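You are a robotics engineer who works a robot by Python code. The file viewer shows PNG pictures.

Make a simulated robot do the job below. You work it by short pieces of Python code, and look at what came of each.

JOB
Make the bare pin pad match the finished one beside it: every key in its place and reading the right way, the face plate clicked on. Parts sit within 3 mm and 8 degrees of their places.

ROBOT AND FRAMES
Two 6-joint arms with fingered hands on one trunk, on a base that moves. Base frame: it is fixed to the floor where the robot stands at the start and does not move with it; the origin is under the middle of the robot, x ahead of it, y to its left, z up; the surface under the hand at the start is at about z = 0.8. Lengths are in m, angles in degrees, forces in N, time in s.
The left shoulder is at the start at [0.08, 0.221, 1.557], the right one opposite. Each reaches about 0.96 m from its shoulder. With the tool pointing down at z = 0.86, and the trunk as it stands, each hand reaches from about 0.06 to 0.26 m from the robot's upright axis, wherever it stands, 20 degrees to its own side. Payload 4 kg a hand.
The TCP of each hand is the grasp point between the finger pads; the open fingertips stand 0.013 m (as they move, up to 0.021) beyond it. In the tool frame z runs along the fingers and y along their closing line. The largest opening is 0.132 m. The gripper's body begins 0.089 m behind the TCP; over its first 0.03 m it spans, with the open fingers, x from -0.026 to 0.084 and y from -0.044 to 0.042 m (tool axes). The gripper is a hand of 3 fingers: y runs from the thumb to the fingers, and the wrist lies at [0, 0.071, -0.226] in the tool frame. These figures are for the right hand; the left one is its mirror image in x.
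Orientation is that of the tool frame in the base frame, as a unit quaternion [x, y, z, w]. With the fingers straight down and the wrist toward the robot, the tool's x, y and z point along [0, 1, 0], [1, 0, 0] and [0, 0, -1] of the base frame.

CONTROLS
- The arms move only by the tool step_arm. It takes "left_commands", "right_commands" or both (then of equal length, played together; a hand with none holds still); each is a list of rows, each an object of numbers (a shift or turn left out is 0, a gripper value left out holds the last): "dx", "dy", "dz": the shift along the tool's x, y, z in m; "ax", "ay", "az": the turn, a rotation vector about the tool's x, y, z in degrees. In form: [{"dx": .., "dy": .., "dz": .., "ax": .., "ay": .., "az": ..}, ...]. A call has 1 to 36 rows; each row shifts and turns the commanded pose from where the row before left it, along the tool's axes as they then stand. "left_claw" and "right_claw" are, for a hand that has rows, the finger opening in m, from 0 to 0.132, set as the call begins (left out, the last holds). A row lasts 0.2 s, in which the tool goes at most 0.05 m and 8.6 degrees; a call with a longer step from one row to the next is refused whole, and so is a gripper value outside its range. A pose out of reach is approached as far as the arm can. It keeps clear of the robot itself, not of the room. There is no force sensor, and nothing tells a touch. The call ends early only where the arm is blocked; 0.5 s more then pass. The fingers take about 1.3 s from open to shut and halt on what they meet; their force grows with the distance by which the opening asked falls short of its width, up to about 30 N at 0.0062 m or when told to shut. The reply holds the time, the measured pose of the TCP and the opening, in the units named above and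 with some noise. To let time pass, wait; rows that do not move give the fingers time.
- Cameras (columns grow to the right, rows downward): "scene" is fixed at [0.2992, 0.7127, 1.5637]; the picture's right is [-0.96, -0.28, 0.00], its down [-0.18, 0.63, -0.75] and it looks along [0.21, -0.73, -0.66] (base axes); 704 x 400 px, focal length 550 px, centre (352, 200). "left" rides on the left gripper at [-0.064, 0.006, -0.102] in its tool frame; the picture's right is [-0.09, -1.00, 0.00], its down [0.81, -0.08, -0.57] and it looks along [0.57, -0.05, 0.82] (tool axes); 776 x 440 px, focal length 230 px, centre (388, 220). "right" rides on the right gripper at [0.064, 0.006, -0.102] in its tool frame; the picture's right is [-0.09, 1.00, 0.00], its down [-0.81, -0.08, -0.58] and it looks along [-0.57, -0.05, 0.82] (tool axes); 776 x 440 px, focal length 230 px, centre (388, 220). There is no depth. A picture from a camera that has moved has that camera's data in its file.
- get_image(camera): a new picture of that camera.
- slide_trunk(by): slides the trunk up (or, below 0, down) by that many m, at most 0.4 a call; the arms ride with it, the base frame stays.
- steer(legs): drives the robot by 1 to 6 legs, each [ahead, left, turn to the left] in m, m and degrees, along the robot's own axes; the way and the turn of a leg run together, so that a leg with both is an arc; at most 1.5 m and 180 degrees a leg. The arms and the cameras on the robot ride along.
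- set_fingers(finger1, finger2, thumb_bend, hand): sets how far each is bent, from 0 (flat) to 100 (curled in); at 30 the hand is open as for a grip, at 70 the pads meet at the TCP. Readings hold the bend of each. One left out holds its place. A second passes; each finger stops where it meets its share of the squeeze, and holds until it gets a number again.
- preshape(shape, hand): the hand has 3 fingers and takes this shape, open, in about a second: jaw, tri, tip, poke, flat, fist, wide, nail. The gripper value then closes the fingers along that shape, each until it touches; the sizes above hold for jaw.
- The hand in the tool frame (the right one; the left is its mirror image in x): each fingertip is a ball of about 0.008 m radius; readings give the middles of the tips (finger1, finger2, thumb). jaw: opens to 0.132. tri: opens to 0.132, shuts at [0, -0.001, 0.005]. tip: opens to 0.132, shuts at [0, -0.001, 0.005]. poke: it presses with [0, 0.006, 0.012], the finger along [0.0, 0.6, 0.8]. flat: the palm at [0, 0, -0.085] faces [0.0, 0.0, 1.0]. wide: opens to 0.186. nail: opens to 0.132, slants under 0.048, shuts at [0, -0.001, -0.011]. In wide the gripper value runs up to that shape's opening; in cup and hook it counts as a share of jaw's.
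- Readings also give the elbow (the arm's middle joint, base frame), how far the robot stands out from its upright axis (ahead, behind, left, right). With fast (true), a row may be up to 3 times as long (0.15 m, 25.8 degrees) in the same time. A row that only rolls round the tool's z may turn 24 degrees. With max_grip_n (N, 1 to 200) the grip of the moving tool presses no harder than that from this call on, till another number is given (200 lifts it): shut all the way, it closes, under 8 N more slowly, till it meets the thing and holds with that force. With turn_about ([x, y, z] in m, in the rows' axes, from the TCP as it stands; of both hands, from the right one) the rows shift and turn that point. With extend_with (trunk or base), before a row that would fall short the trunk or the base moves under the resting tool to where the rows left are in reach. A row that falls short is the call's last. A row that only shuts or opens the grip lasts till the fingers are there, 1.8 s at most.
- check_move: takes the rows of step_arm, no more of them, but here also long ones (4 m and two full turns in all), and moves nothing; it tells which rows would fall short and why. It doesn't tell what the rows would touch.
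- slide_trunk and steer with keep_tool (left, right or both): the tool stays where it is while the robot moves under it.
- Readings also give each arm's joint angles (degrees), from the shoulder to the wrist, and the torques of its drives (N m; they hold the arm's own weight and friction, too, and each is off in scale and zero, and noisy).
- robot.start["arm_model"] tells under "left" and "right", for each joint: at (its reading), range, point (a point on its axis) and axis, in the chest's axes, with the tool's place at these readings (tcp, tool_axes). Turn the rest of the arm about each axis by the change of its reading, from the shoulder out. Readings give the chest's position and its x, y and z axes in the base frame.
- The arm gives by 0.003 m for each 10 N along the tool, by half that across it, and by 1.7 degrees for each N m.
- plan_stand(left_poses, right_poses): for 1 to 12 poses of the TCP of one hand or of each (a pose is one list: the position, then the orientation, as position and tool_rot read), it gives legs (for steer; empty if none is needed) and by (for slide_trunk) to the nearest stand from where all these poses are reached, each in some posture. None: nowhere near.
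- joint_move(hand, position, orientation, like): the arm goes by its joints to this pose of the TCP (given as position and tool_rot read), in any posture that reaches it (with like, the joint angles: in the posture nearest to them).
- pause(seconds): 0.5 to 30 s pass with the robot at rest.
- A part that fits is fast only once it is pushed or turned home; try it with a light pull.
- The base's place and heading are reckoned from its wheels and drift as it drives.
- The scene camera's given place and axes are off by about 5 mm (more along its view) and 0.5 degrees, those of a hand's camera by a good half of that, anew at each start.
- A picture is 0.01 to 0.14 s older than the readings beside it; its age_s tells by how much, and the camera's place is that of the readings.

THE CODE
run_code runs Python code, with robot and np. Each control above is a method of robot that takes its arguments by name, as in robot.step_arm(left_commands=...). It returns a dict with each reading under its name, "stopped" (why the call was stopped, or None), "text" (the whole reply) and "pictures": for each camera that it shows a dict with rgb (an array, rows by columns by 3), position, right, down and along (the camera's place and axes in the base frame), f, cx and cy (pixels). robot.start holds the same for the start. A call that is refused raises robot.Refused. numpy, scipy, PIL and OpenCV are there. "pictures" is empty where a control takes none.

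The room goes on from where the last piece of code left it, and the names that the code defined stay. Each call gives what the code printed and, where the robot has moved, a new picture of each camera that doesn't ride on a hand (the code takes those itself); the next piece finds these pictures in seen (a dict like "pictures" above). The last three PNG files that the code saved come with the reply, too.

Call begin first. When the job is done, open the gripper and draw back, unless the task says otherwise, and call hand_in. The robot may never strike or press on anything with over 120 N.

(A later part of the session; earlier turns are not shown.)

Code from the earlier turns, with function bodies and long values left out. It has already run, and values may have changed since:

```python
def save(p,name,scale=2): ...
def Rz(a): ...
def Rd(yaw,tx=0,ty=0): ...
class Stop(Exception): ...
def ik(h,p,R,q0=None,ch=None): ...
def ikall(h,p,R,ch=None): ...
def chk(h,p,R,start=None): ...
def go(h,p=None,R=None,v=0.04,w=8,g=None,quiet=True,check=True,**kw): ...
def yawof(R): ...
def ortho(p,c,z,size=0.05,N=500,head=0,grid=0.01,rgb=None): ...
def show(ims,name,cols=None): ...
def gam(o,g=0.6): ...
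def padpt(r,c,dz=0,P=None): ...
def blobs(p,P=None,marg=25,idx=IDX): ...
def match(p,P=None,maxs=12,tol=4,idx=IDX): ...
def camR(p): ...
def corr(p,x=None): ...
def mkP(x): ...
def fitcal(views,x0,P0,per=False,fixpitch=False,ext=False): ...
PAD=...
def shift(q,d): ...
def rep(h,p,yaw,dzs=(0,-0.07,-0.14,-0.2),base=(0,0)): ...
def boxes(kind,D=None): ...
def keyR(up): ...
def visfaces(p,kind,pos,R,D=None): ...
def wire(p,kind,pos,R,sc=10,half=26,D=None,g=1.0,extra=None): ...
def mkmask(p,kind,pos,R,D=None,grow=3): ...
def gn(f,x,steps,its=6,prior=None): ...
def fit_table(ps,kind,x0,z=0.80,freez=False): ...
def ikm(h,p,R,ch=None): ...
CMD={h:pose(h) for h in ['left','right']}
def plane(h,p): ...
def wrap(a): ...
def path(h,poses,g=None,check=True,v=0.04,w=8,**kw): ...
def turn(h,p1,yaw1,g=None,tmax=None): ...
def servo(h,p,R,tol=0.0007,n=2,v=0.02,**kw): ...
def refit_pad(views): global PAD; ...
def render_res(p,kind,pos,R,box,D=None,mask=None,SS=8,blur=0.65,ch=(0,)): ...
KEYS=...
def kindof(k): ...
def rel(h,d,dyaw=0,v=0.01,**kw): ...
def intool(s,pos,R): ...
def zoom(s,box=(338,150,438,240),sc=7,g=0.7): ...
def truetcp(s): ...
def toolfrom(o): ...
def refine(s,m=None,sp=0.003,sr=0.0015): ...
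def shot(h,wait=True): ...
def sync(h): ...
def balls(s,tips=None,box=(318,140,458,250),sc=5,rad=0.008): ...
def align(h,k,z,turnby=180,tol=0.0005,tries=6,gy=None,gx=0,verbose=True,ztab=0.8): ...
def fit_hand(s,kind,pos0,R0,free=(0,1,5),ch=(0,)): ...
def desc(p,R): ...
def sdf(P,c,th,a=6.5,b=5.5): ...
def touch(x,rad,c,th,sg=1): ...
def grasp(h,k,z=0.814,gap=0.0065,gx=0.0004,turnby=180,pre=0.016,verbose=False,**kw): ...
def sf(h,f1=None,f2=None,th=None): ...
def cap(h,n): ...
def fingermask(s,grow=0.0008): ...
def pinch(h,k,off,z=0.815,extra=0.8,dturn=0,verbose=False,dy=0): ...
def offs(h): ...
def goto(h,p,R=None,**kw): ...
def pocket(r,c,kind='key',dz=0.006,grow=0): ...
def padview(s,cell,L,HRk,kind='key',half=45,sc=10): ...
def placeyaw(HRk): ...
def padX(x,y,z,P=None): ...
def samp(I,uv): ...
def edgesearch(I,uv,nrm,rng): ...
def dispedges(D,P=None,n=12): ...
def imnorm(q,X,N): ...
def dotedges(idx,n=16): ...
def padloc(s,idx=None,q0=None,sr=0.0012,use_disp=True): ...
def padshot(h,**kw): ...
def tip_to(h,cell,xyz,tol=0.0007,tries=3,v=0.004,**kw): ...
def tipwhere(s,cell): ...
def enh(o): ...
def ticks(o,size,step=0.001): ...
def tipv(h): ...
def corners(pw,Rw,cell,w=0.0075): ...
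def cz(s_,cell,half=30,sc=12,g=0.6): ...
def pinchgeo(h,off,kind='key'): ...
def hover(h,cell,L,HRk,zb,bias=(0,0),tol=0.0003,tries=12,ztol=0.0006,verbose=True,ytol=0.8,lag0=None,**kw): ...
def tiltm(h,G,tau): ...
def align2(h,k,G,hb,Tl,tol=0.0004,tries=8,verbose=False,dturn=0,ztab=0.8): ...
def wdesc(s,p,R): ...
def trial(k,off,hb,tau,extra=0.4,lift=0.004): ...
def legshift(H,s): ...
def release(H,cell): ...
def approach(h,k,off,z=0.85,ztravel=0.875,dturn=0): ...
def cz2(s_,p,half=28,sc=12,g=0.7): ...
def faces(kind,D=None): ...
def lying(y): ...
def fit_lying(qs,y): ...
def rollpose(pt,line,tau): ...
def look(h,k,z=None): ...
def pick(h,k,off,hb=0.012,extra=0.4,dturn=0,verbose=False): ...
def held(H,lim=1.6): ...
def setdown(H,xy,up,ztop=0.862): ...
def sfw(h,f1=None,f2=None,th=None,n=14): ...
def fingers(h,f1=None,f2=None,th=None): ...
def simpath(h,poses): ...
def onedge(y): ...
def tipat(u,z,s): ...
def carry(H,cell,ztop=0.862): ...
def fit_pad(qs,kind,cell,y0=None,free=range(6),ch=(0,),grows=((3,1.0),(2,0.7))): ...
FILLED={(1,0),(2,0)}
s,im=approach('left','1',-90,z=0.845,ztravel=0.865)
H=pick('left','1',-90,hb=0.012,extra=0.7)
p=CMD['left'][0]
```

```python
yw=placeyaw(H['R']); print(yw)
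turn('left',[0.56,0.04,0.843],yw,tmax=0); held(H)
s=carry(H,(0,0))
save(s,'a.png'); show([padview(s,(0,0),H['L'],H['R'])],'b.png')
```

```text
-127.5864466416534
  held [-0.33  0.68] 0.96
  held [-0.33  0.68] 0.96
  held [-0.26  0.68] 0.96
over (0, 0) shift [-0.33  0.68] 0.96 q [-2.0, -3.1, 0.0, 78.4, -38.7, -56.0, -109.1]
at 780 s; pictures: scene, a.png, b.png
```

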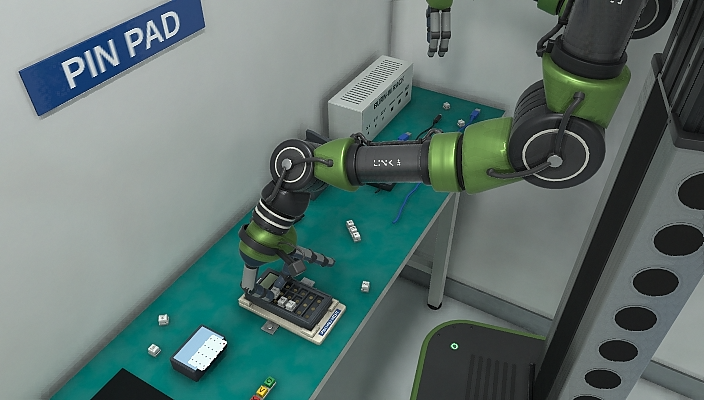

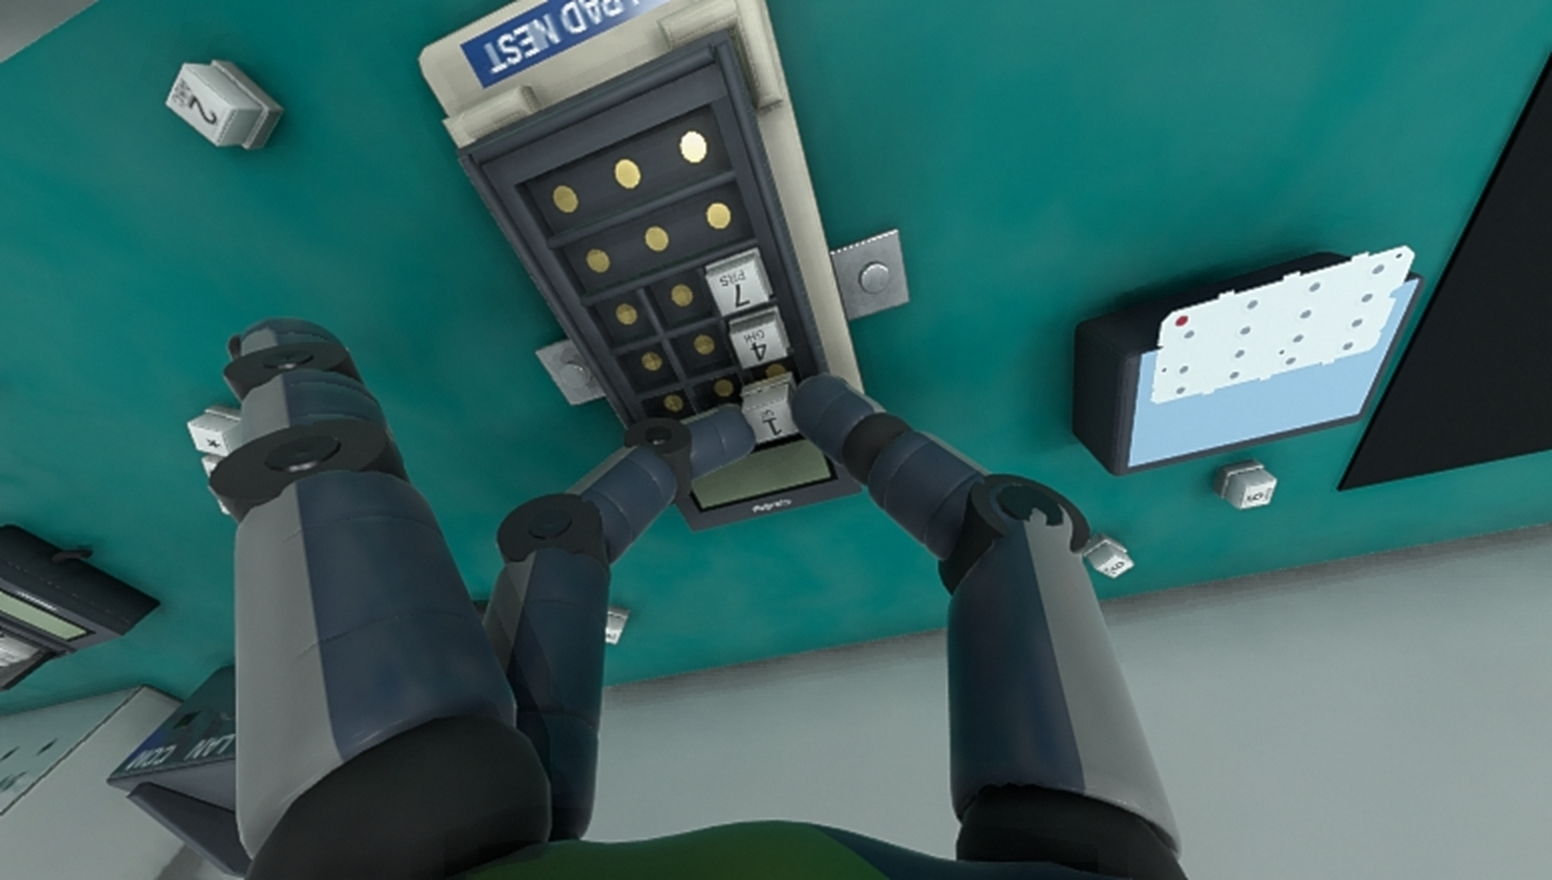

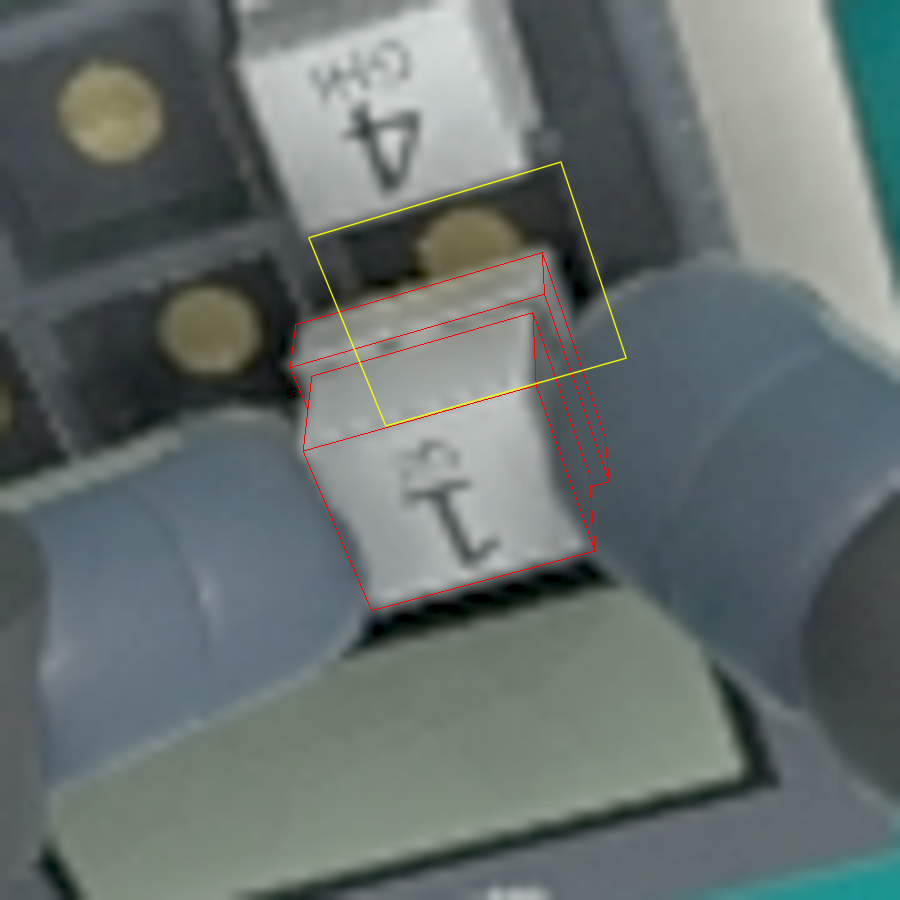

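```python
Lk=H['p']*0.7+H['L']*0.3
s=hover('left',(0,0),Lk,H['R'],0.0075,bias=(0.0003,-0.0003),lag0=H['lag'])
print(s['ok'],legshift(H,s)); show([padview(s,(0,0),Lk,H['R'])],'b.png')
```

```text
hover right/up/z [-0.63 -0.91 -7.39] yaw 0 lag -2.0 252 0.17 
  hover right/up/z [-0.66 -0.5  -1.06] yaw 0 lag -0.9 248 0.2 
  hover right/up/z [-0.04 -0.04 -0.41] yaw 0 lag -0.8 247 0.18 
True (array([-0.2619,  0.6753]), np.float32(0.9624291))
at 782 s; pictures: scene, b.png
```

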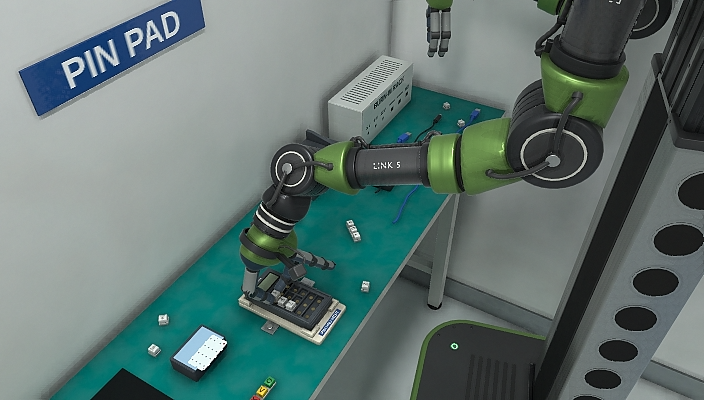

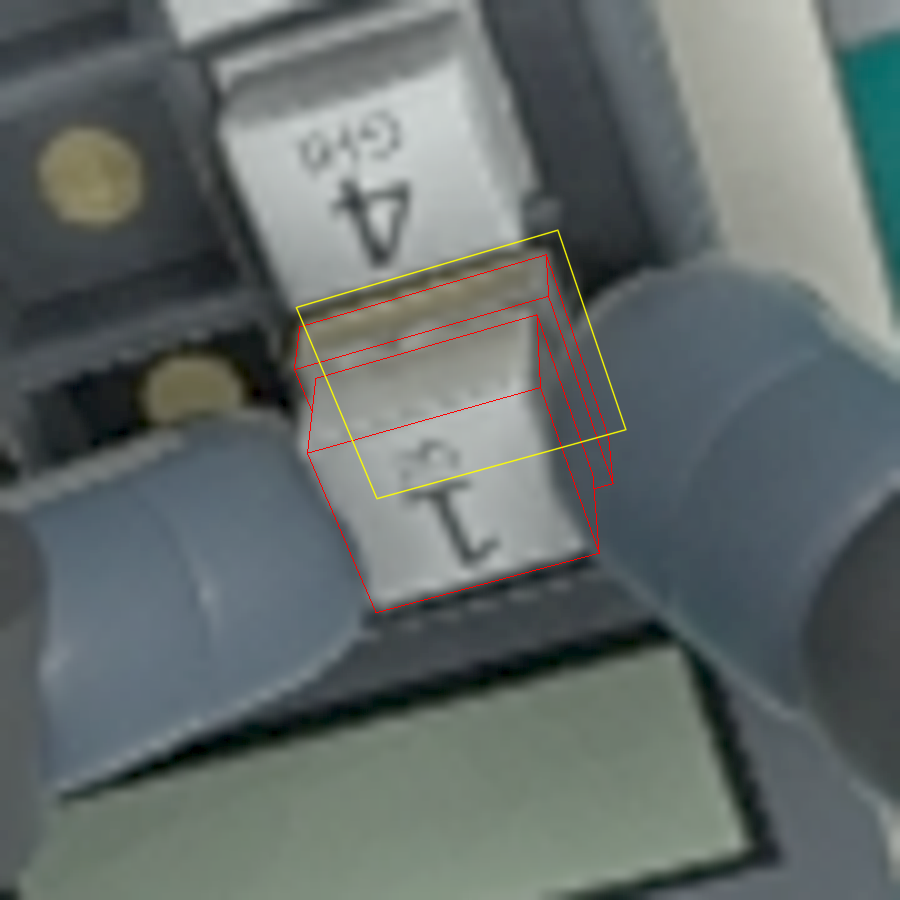

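```python
FILLED.add((0,0))
ims,ss=release(H,(0,0)); show(ims,'a.png')
```

```text
seated? right/up/z [-0.34 -0.12  0.77] turn [0. 0. 0.] 11.7
at 787 s; pictures: scene, a.png
```

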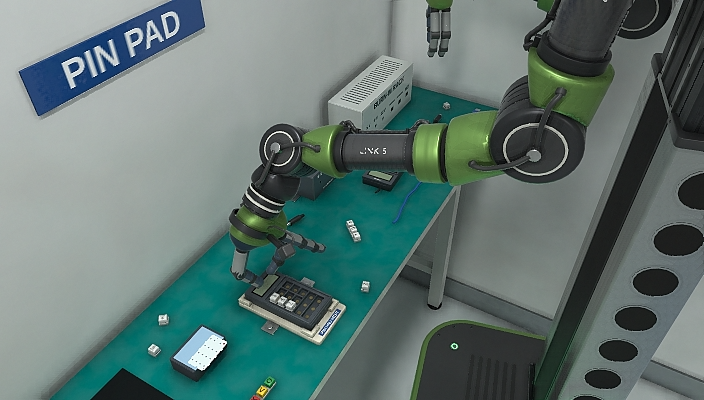

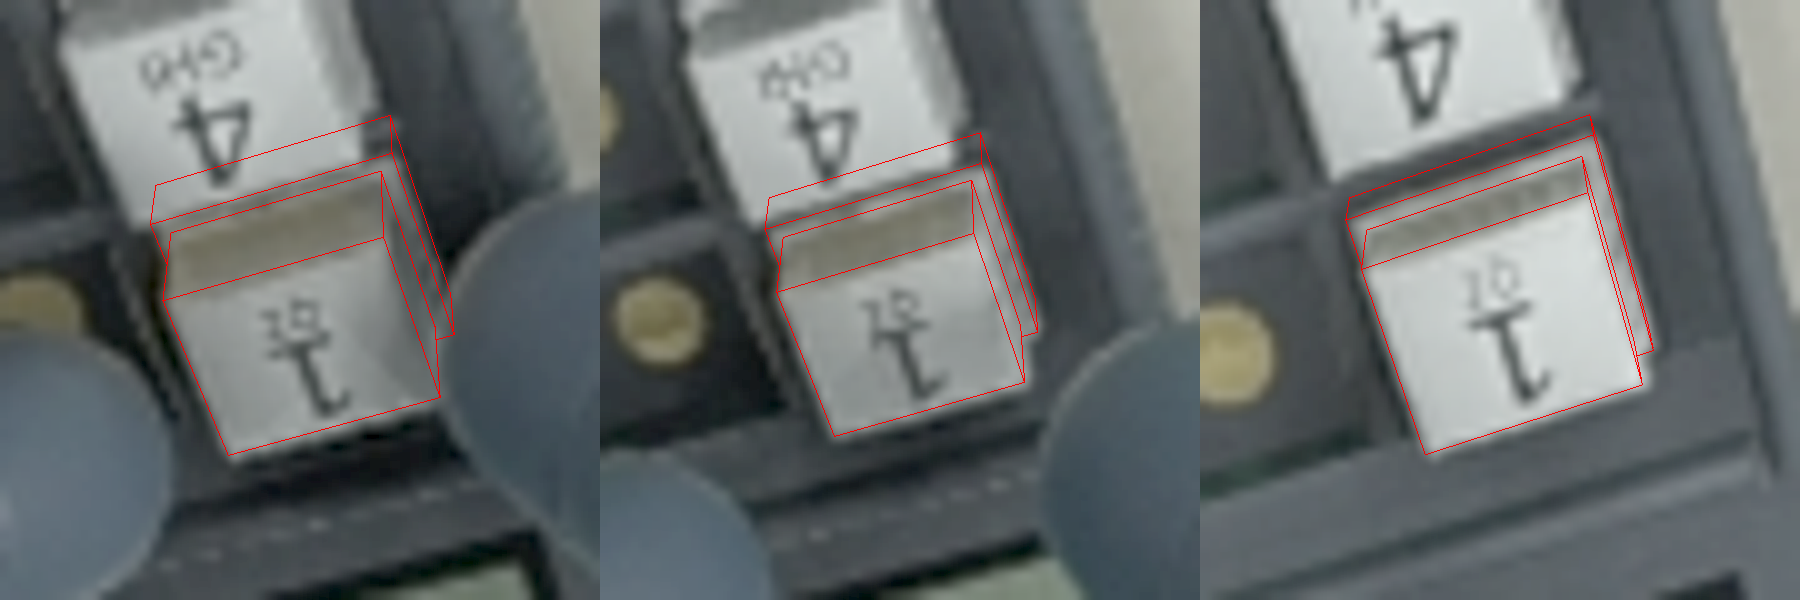

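```python
def margins(h,k,cell,offs_=(0,180,90,-90),zs=(0.817,0.845,0.862)):
    for off in offs_:
        G=pinchgeo(h,off,kindof(k)); x=KEYS[k]; yw=wrap(x[2]+G['turnby']); yp=wrap(PAD['head']+G['turnby']); pp=padpt(*cell)
        w=np.array(x[:2])+0.11*np.array([np.cos(np.radians(yw)),np.sin(np.radians(yw))])
        def m(p,z,y):
            q,e,mm=ikm(h,[p[0],p[1],z],Rd(y)); return int(mm) if e<1e-3 else -99
        print(k,off,'pick yaw %.0f rel %.0f'%(yw,wrap(yw-plane(h,x))),[m(x,z,yw) for z in zs],'f1 n %.3f'%(w@[0.970,-0.243]),'| place yaw %.0f rel %.0f'%(yp,wrap(yp-plane(h,pp))),[m(pp,z,yp) for z in zs[1:]])
margins('left','2',(0,1)); margins('left','8',(2,1)); margins('left','9',(2,2)); margins('left','6',(1,2)); margins('left','*',(3,1)); margins('left','c',(4,1))
```

```text
2 0 pick yaw -21 rel -12 [7, 1, -1] f1 n 0.524 | place yaw -40 rel -43 [13, 9]
2 180 pick yaw 159 rel 168 [24, 21, 19] f1 n 0.306 | place yaw 140 rel 137 [61, 59]
2 90 pick yaw 71 rel 80 [26, 22, 20] f1 n 0.425 | place yaw 52 rel 48 [14, 11]
2 -90 pick yaw -109 rel -100 [38, 34, 32] f1 n 0.405 | place yaw -128 rel -132 [58, 56]
8 0 pick yaw -168 rel -154 [44, 41, 38] f1 n 0.552 | place yaw -40 rel -45 [11, 8]
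8 180 pick yaw 12 rel 26 [-99, -99, -99] f1 n 0.750 | place yaw 140 rel 135 [59, 57]
8 90 pick yaw -76 rel -62 [-99, -99, -99] f1 n 0.702 | place yaw 52 rel 47 [11, 8]
8 -90 pick yaw 104 rel 118 [29, 43, 50] f1 n 0.600 | place yaw -128 rel -133 [58, 56]
9 0 pick yaw 93 rel 81 [-99, -99, -99] f1 n 0.640 | place yaw -40 rel -42 [10, 7]
9 180 pick yaw -87 rel -99 [-99, -99, -99] f1 n 0.704 | place yaw 140 rel 138 [57, 56]
9 90 pick yaw -175 rel 172 [-99, 15, 10] f1 n 0.568 | place yaw 52 rel 50 [12, 9]
9 -90 pick yaw 5 rel -8 [-99, -99, -99] f1 n 0.776 | place yaw -128 rel -130 [56, 54]
6 0 pick yaw -124 rel -142 [-99, -99, 25] f1 n 0.604 | place yaw -40 rel -42 [11, 7]
6 180 pick yaw 56 rel 38 [-99, -99, -99] f1 n 0.680 | place yaw 140 rel 138 [60, 57]
6 90 pick yaw -32 rel -50 [-99, -99, -99] f1 n 0.746 | place yaw 52 rel 50 [13, 10]
6 -90 pick yaw 148 rel 130 [-99, -99, -99] f1 n 0.537 | place yaw -128 rel -130 [56, 54]
* 0 pick yaw 10 rel 38 [15, 9, 6] f1 n 0.604 | place yaw -40 rel -46 [10, 7]
* 180 pick yaw -170 rel -142 [60, 57, 55] f1 n 0.403 | place yaw 140 rel 134 [57, 56]
* 90 pick yaw 115 rel 143 [59, 54, 52] f1 n 0.435 | place yaw 65 rel 59 [15, 12]
* -90 pick yaw -65 rel -37 [15, 9, 5] f1 n 0.573 | place yaw -115 rel -121 [50, 47]
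c 0 pick yaw -40 rel -70 [29, 23, 20] f1 n 0.548 | place yaw -40 rel -47 [10, 7]
c 180 pick yaw 140 rel 110 [49, 44, 42] f1 n 0.351 | place yaw 140 rel 133 [55, 54]
c 90 pick yaw 64 rel 35 [21, 12, 8] f1 n 0.471 | place yaw 65 rel 58 [14, 11]
c -90 pick yaw -116 rel -145 [56, 52, 49] f1 n 0.427 | place yaw -115 rel -122 [50, 48]
at 787 s; pictures: none, as the robot has not moved
```

```python
turn('left',[0.475,0.085,0.864],-90)
s,im=approach('left','2',0,z=0.833,ztravel=0.842)
H=pick('left','2',0,hb=0.012,extra=0.6)
show([im,zoom(H['s'],(328,150,448,260),5),zoom(H['s1'],(328,150,448,260),5)],'a.png'); print(H['ok'],H['s1']['tcp'])
```

```text
found 2 [0.4504 0.0969 4.9672 0.7993] 4.8 [-13.6, -4.0, 0.0, 75.7, -5.5, -111.2, -8.5]
picked 2 pos [ 6.34 -0.38 17.13] up 25.3 lean x 0.4 y -0.1 aligned to [-0.21  0.05  0.57] shift [0.3  1.11] 0.95
True [0.449  0.0905 0.8223]
at 805 s; pictures: scene, a.png
```

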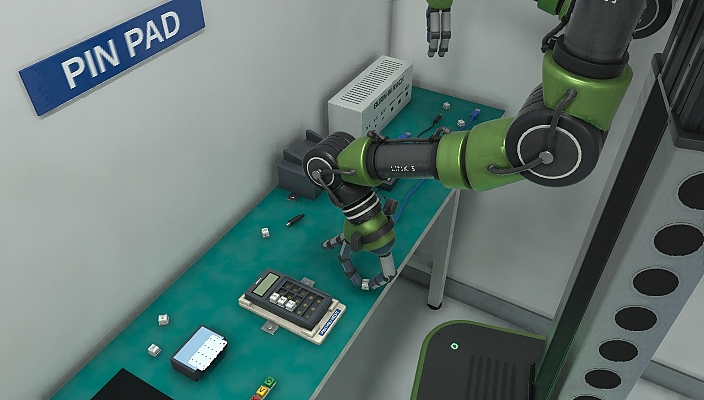

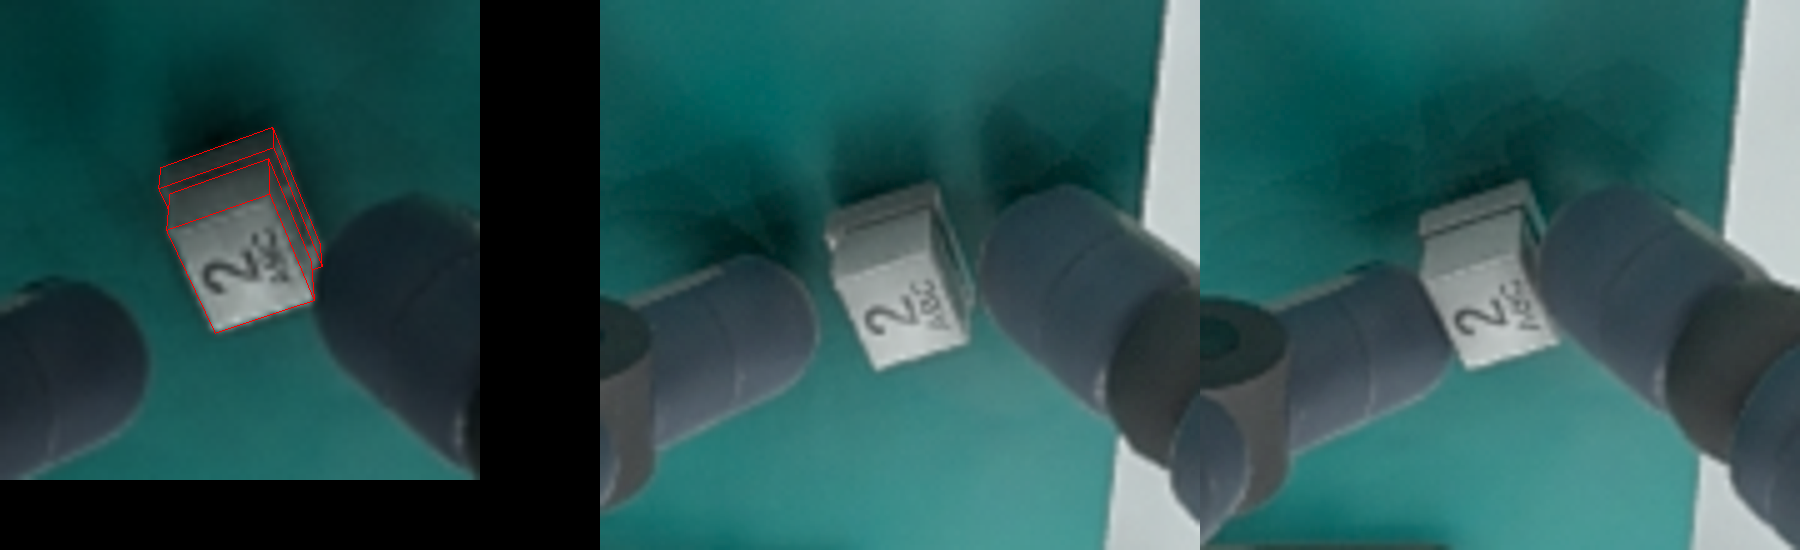

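```python
ims=[]
for fr in [(0,1,5),(0,1,3,4,5)]:
    p_,R_,e_,im=fit_hand(H['s1'],'key',H['p'],H['R'],free=fr); print(desc(p_,R_),round(e_,1)); ims.append(im)
rel('left',[0,0,0.012],v=0.006); held(H)
turn('left',[0.50,0.075,0.845],-40,tmax=0); held(H)
s=carry(H,(0,1))
for fr in [(0,1,5),(0,1,3,4,5)]:
    p_,R_,e_,im=fit_hand(s,'key',H['p'],H['R'],free=fr); print(desc(p_,R_),round(e_,1)); ims.append(im)
show(ims,'a.png',2); save(s,'b.png')
```

```text
pos [ 6.52  0.58 17.13] up 25.7 lean x 0.4 y -0.1 4.6
pos [ 5.87  0.21 17.09] up 27.2 lean x 4.6 y 2.1 4.2
  held [0.3  1.11] 0.96
  held [0.3  1.11] 0.88
  held [0.3  1.11] 0.88
  held [0.24 1.17] 0.87
over (0, 1) shift [0.24 1.17] 0.87 q [-3.5, 12.5, 0.0, 59.6, -23.1, -104.7, -35.9]
pos [ 6.55  0.58 17.13] up 26.2 lean x 0.4 y -0.1 11.0
pos [ 5.65 -0.55 17.03] up 29.2 lean x 5.5 y 6.0 10.8
at 815 s; pictures: scene, a.png, b.png
```

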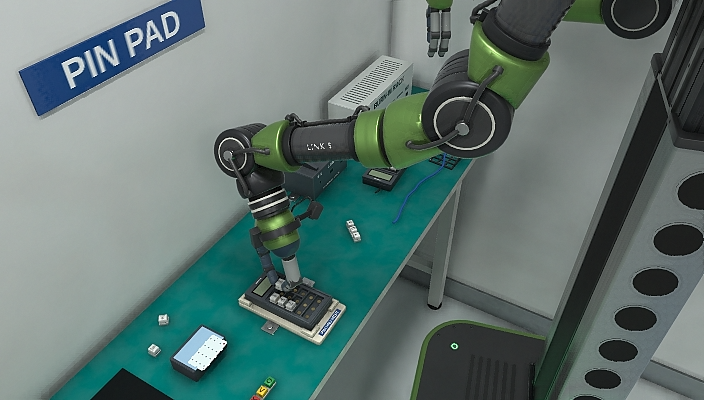

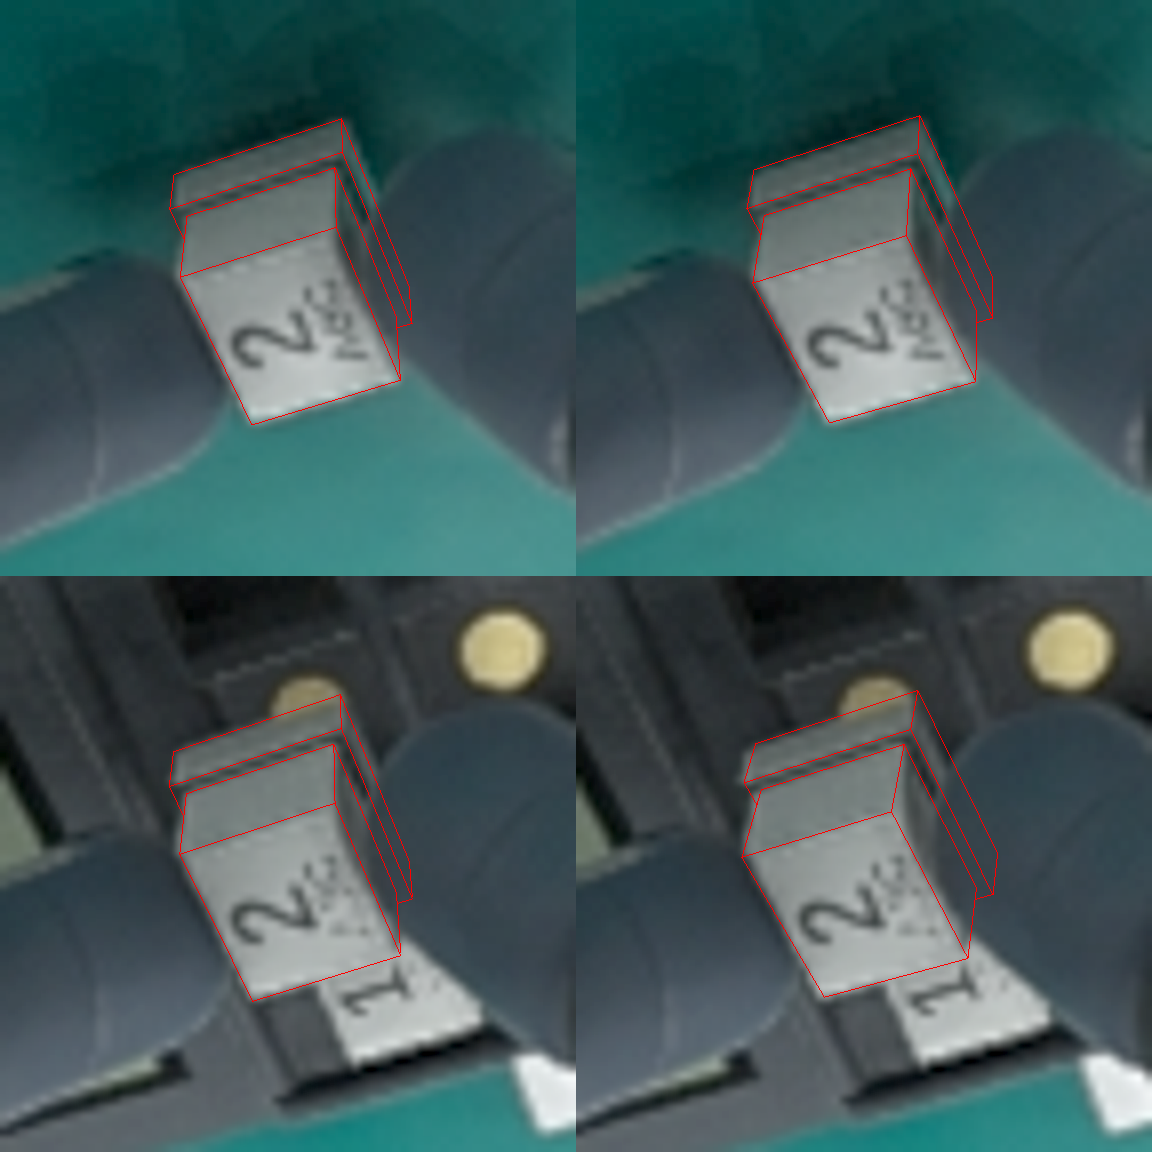

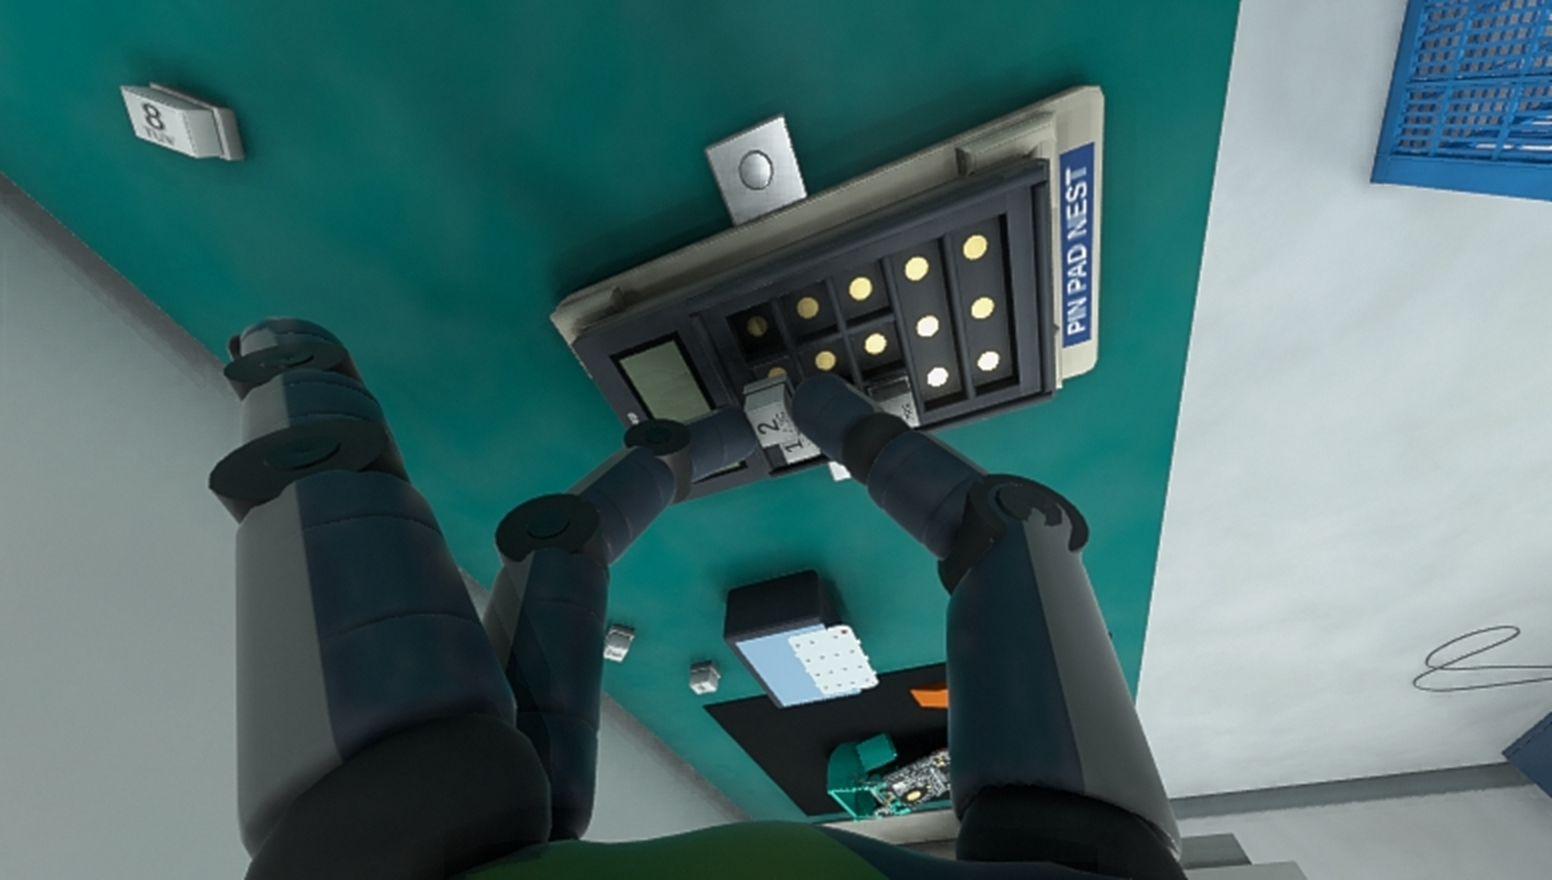

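```python
Lk=np.array([0.0064,0.00015,H['p'][2]])
s=hover('left',(0,1),Lk,H['R'],0.0076,bias=(0,-0.0003),lag0=H['lag'])
sh,c_=legshift(H,s); print(s['ok'],sh,c_)
if s['ok'] and np.abs(sh-[0.25,1.15]).max()<0.4:
    FILLED.add((0,1)); ims,ss=release(H,(0,1)); show(ims,'a.png')
else: show([padview(s,(0,1),Lk,H['R'])],'b.png')
```

```text
hover right/up/z [-0.66 -0.9  -8.08] yaw 0 lag -0.2 219 0.11 
  hover right/up/z [ 0.06 -0.23 -0.4 ] yaw 0 lag 0.2 216 0.14 
True [0.241  1.1727] 0.86985546
left at [0.6011 0.1811 0.8648] err mm [ 4.1 -1.6  0.6] deg [-0.26  0.01 -0.31] q [-0.4, 15.7, 0.0, 57.1, -24.7, -104.0, -39.0] gap 0.1041
seated? right/up/z [ 0.05 -0.17  0.27] turn [ 0.  0. -1.] 6.3
at 822 s; pictures: scene, a.png
```

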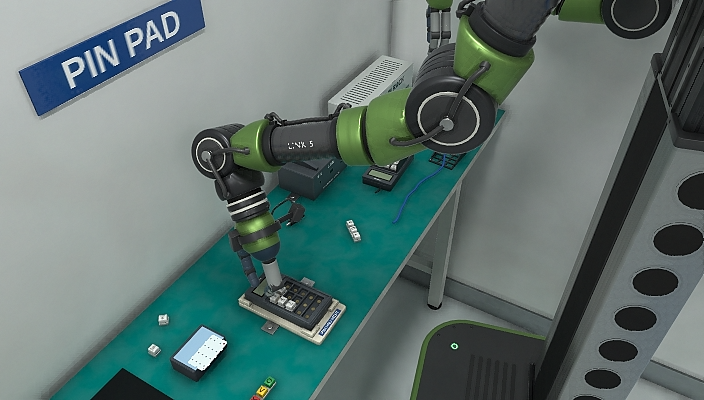

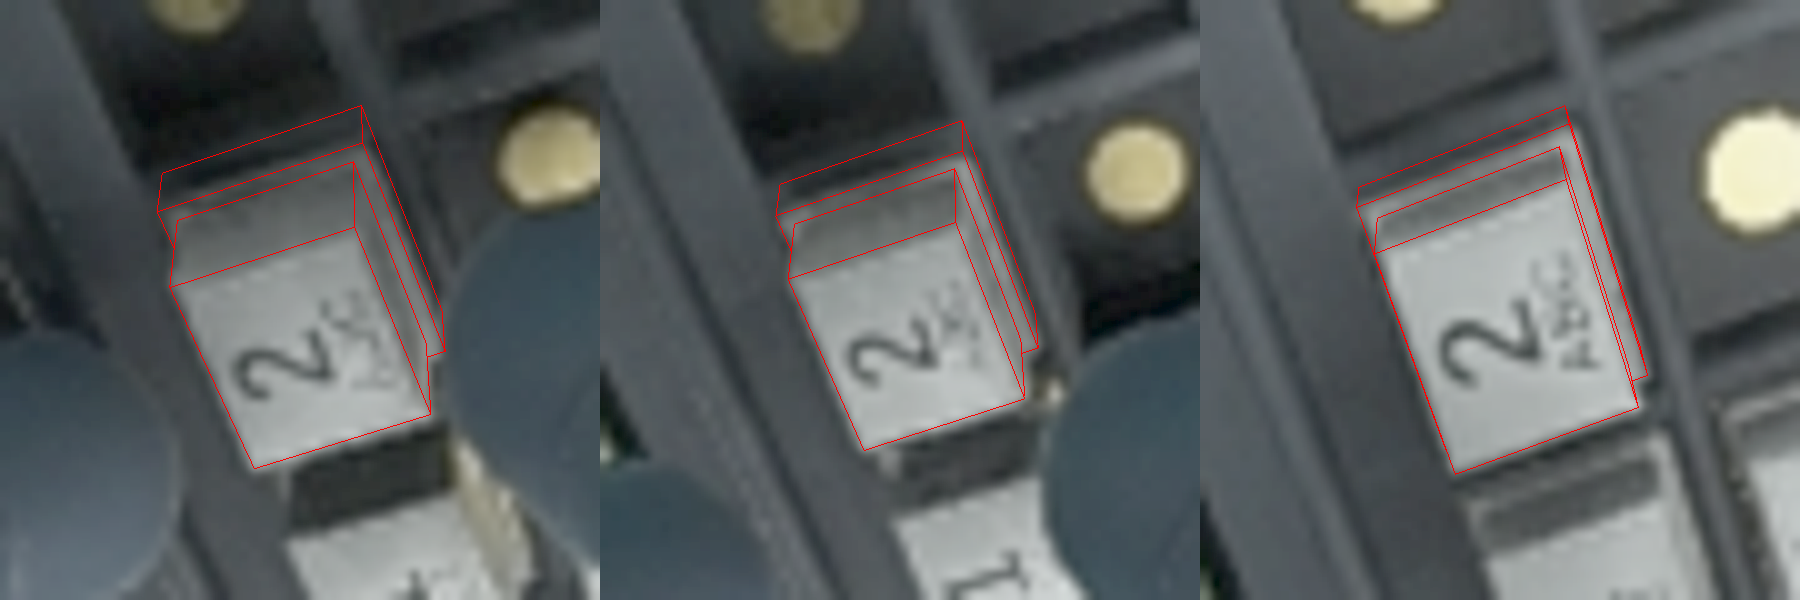

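```python
s,im=approach('left','8',0,z=0.84,ztravel=0.865)
save(s,'b.png')
H=pick('left','8',0,hb=0.012,extra=0.6)
show([im,zoom(H['s'],(328,150,448,260),5),zoom(H['s1'],(328,150,448,260),5)],'a.png'); print(H['ok'],H['s1']['tcp'])
```

```text
found 8 [   0.674     0.0165 -146.077     0.7993] 5.1 [-17.9, 12.3, 0.0, 57.3, -30.8, -37.2, -131.3]
left at [0.672  0.0204 0.819 ] err mm [-0.4 -4.4  1.9] deg [-0.19 -0.18 -0.2 ] q [-17.9, 14.4, 0.0, 50.3, -32.8, -32.2, -130.6] gap 0.106
left at [0.6721 0.023  0.8178] err mm [-1.  -4.2  1.9] deg [-0.19 -0.18 -0.2 ] q [-17.6, 14.5, 0.0, 49.9, -32.7, -31.8, -130.8] gap 0.106
left at [0.6722 0.0231 0.8178] err mm [-1.  -3.5  2.2] deg [-0.11 -0.09 -0.2 ] q [-17.5, 14.5, 0.0, 49.9, -32.8, -31.8, -130.8] gap 0.106
picked 8 pos [ 6.54 -0.44 18.03] up 24.8 lean x -0.2 y 0.1 aligned to [ 0.23 -0.   -0.33] shift [0.8 0.8] 0.96
True [0.6723 0.0221 0.8235]
at 838 s; pictures: scene, b.png, a.png
```

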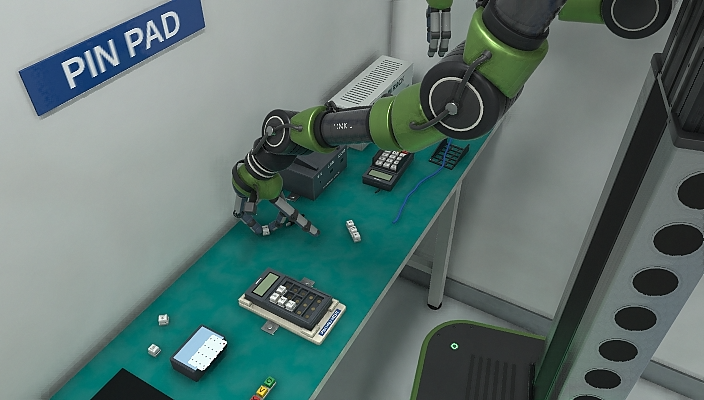

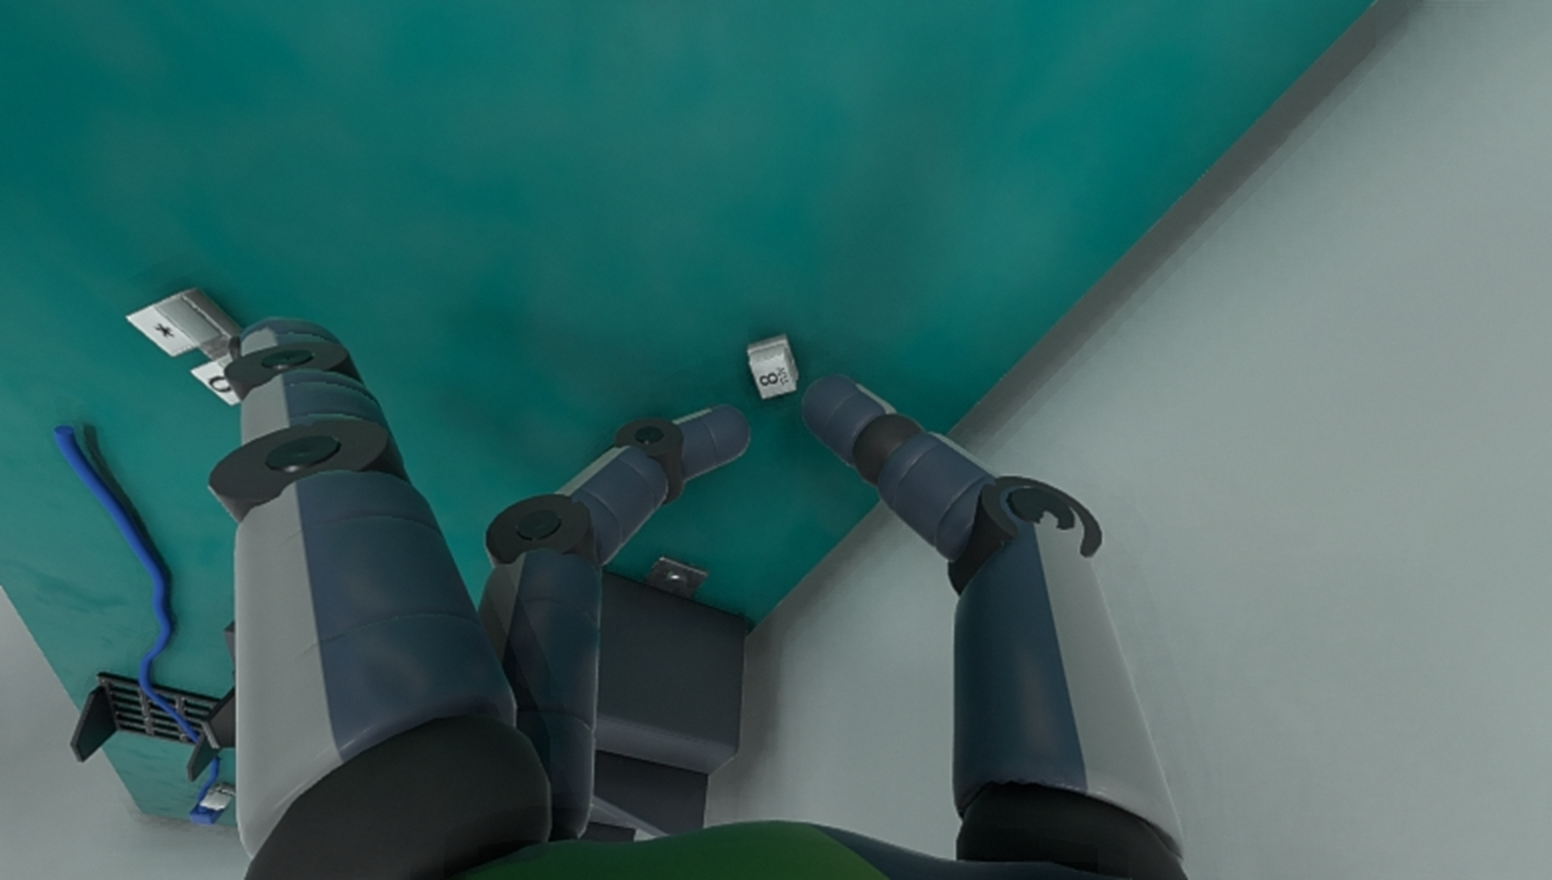

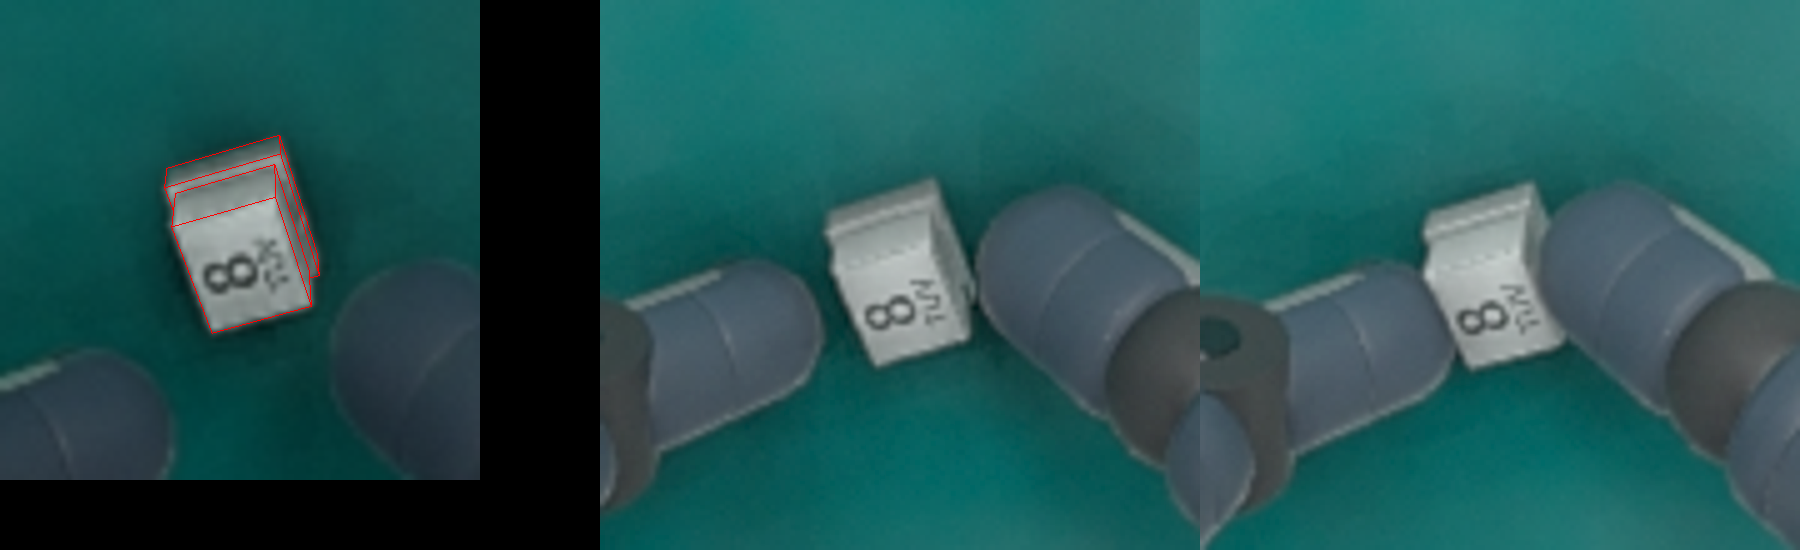

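```python
rel('left',[0,0,0.010],v=0.006); s=held(H)
p_,R_,e_,im0=fit_hand(s,'key',H['p'],H['R']); print(desc(p_,R_),round(e_,1))
turn('left',[0.58,0.05,0.84],-120); held(H)
s=carry(H,(2,1))
p_,R_,e_,im=fit_hand(s,'key',H['p'],H['R']); print(desc(p_,R_),round(e_,1))
show([im0,im],'a.png')
```

```text
left at [0.6726 0.0212 0.8332] err mm [-0.3 -3.6  1.2] deg [-0.19 -0.18 -0.2 ] q [-17.7, 12.7, 0.0, 55.4, -30.0, -35.0, -134.1] gap 0.1017
  held [0.8 0.8] 0.96
pos [ 7.36  0.25 18.03] up 23.0 lean x -0.3 y 0.1 6.5
  held [0.73 0.81] 0.96
  held [0.73 0.81] 0.96
  held [0.73 0.81] 0.93
over (2, 1) shift [0.73 0.81] 0.93 q [-2.4, 6.8, 0.0, 67.3, -23.5, -106.2, -37.6]
pos [ 7.36  0.32 18.03] up 23.9 lean x -0.3 y 0.1 11.9
at 849 s; pictures: scene, a.png
```

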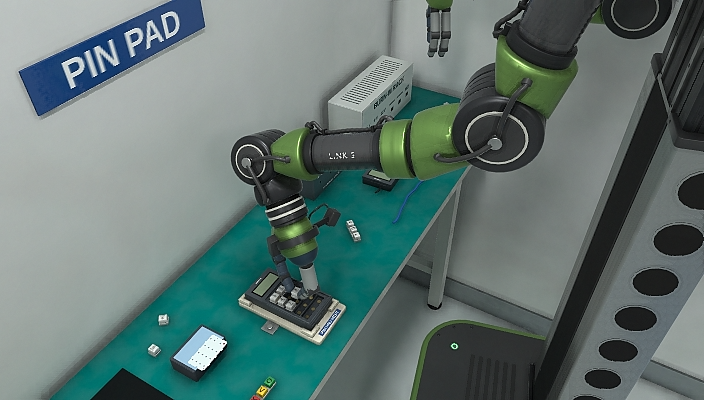

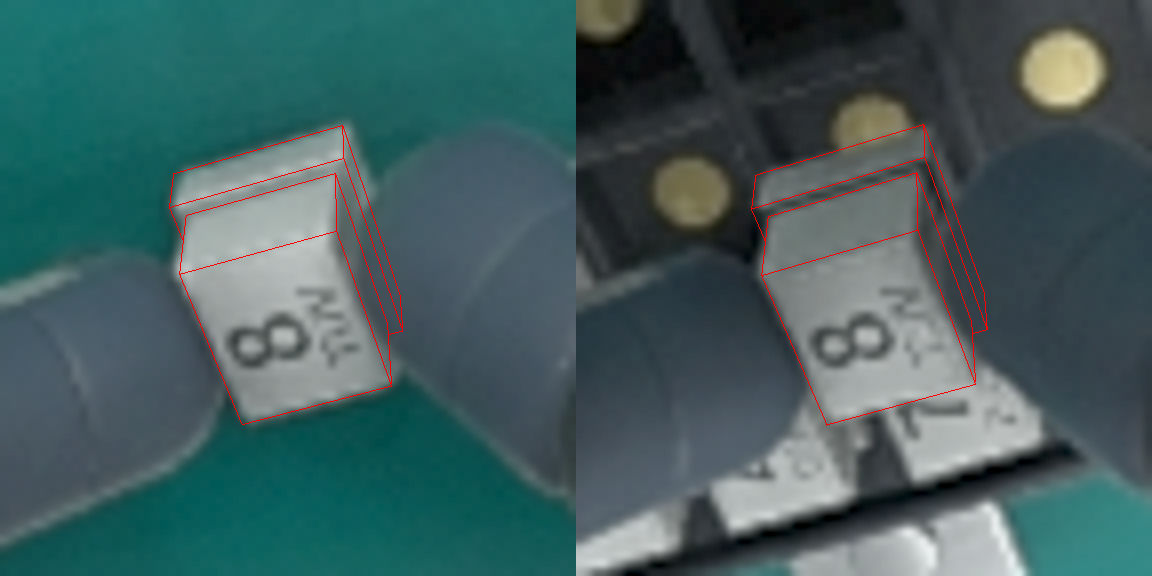

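```python
def sink(H,cell,Lk,bias=(0,0),zb=0.0075,steps=0,dz=0.002):
    h=H['h']; sh0,_=legshift(H,shot(h,False))
    s=hover(h,cell,Lk,H['R'],zb,bias=bias,lag0=H['lag'])
    sh,c_=legshift(H,s); print('lined up',s['ok'],sh.round(2),round(c_,2))
    if not(s['ok'] and np.abs(sh-sh0).max()<0.5): show([padview(s,cell,Lk,H['R'],H['kind'],*((45,10) if H['kind']=='key' else (90,6)))],'b.png'); raise Stop('not lined up')
    K_=keyR(PAD['head'])
    for i in range(steps):
        rel(h,[0,0,-dz],v=0.003); s=padshot(h); sh,c_=legshift(H,s)
        print('  down',((K_.T@(s['t']+s['Rt']@Lk-padpt(*cell)))*1000).round(2),'shift',sh.round(2),round(c_,2))
        if np.abs(sh-sh0).max()>0.8: break
    return s
Lk=np.array([0.0068,0.0001,0.0176])
s=sink(H,(2,1),Lk,steps=2,dz=0.0018)
FILLED.add((2,1)); ims,ss=release(H,(2,1)); show(ims,'a.png')
```

```text
hover right/up/z [ 0.35  0.29 -8.36] yaw 0 lag 0.9 199 0.13 
left at [0.5448 0.1634 0.8454] err mm [-1.1 -3.1 -0.1] deg [-0.51  0.01 -0.53] q [-2.7, 7.4, 0.0, 65.0, -23.1, -104.7, -36.6] gap 0.1017
  hover right/up/z [-1.77  0.19  0.55] yaw 0 lag 0.3 154 0.15 
left at [0.546  0.1643 0.8466] err mm [-0.5 -3.9  0.5] deg [-0.51  0.01 -0.53] q [-2.6, 7.5, 0.0, 64.9, -23.2, -104.7, -36.7] gap 0.1017
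  hover right/up/z [-0.77 -0.19  0.06] yaw 0 lag 0.3 167 0.16 
  hover right/up/z [ 0.73 -0.17  0.38] yaw 0 lag -0.1 174 0.15 
  hover right/up/z [ 0.74  1.2  -0.03] yaw 0 lag 0.1 171 0.15 
  hover right/up/z [-0.01 -0.21  0.49] yaw 0 lag -0.5 170 0.14 
lined up True [0.73 0.81] 0.93
  down [-0.61  0.59  5.93] shift [0.73 0.81] 0.93
  down [-0.25  0.6   4.29] shift [0.73 0.81] 0.93
left at [0.5462 0.1642 0.8596] err mm [-0.7 -3.4 -1.2] deg [-0.51  0.01 -0.53] q [-2.5, 6.4, 0.0, 68.8, -23.5, -107.2, -37.9] gap 0.1045
seated? right/up/z [0.22 0.3  0.3 ] turn [ 0.   0.  -0.1] 6.3
at 863 s; pictures: scene, a.png
```

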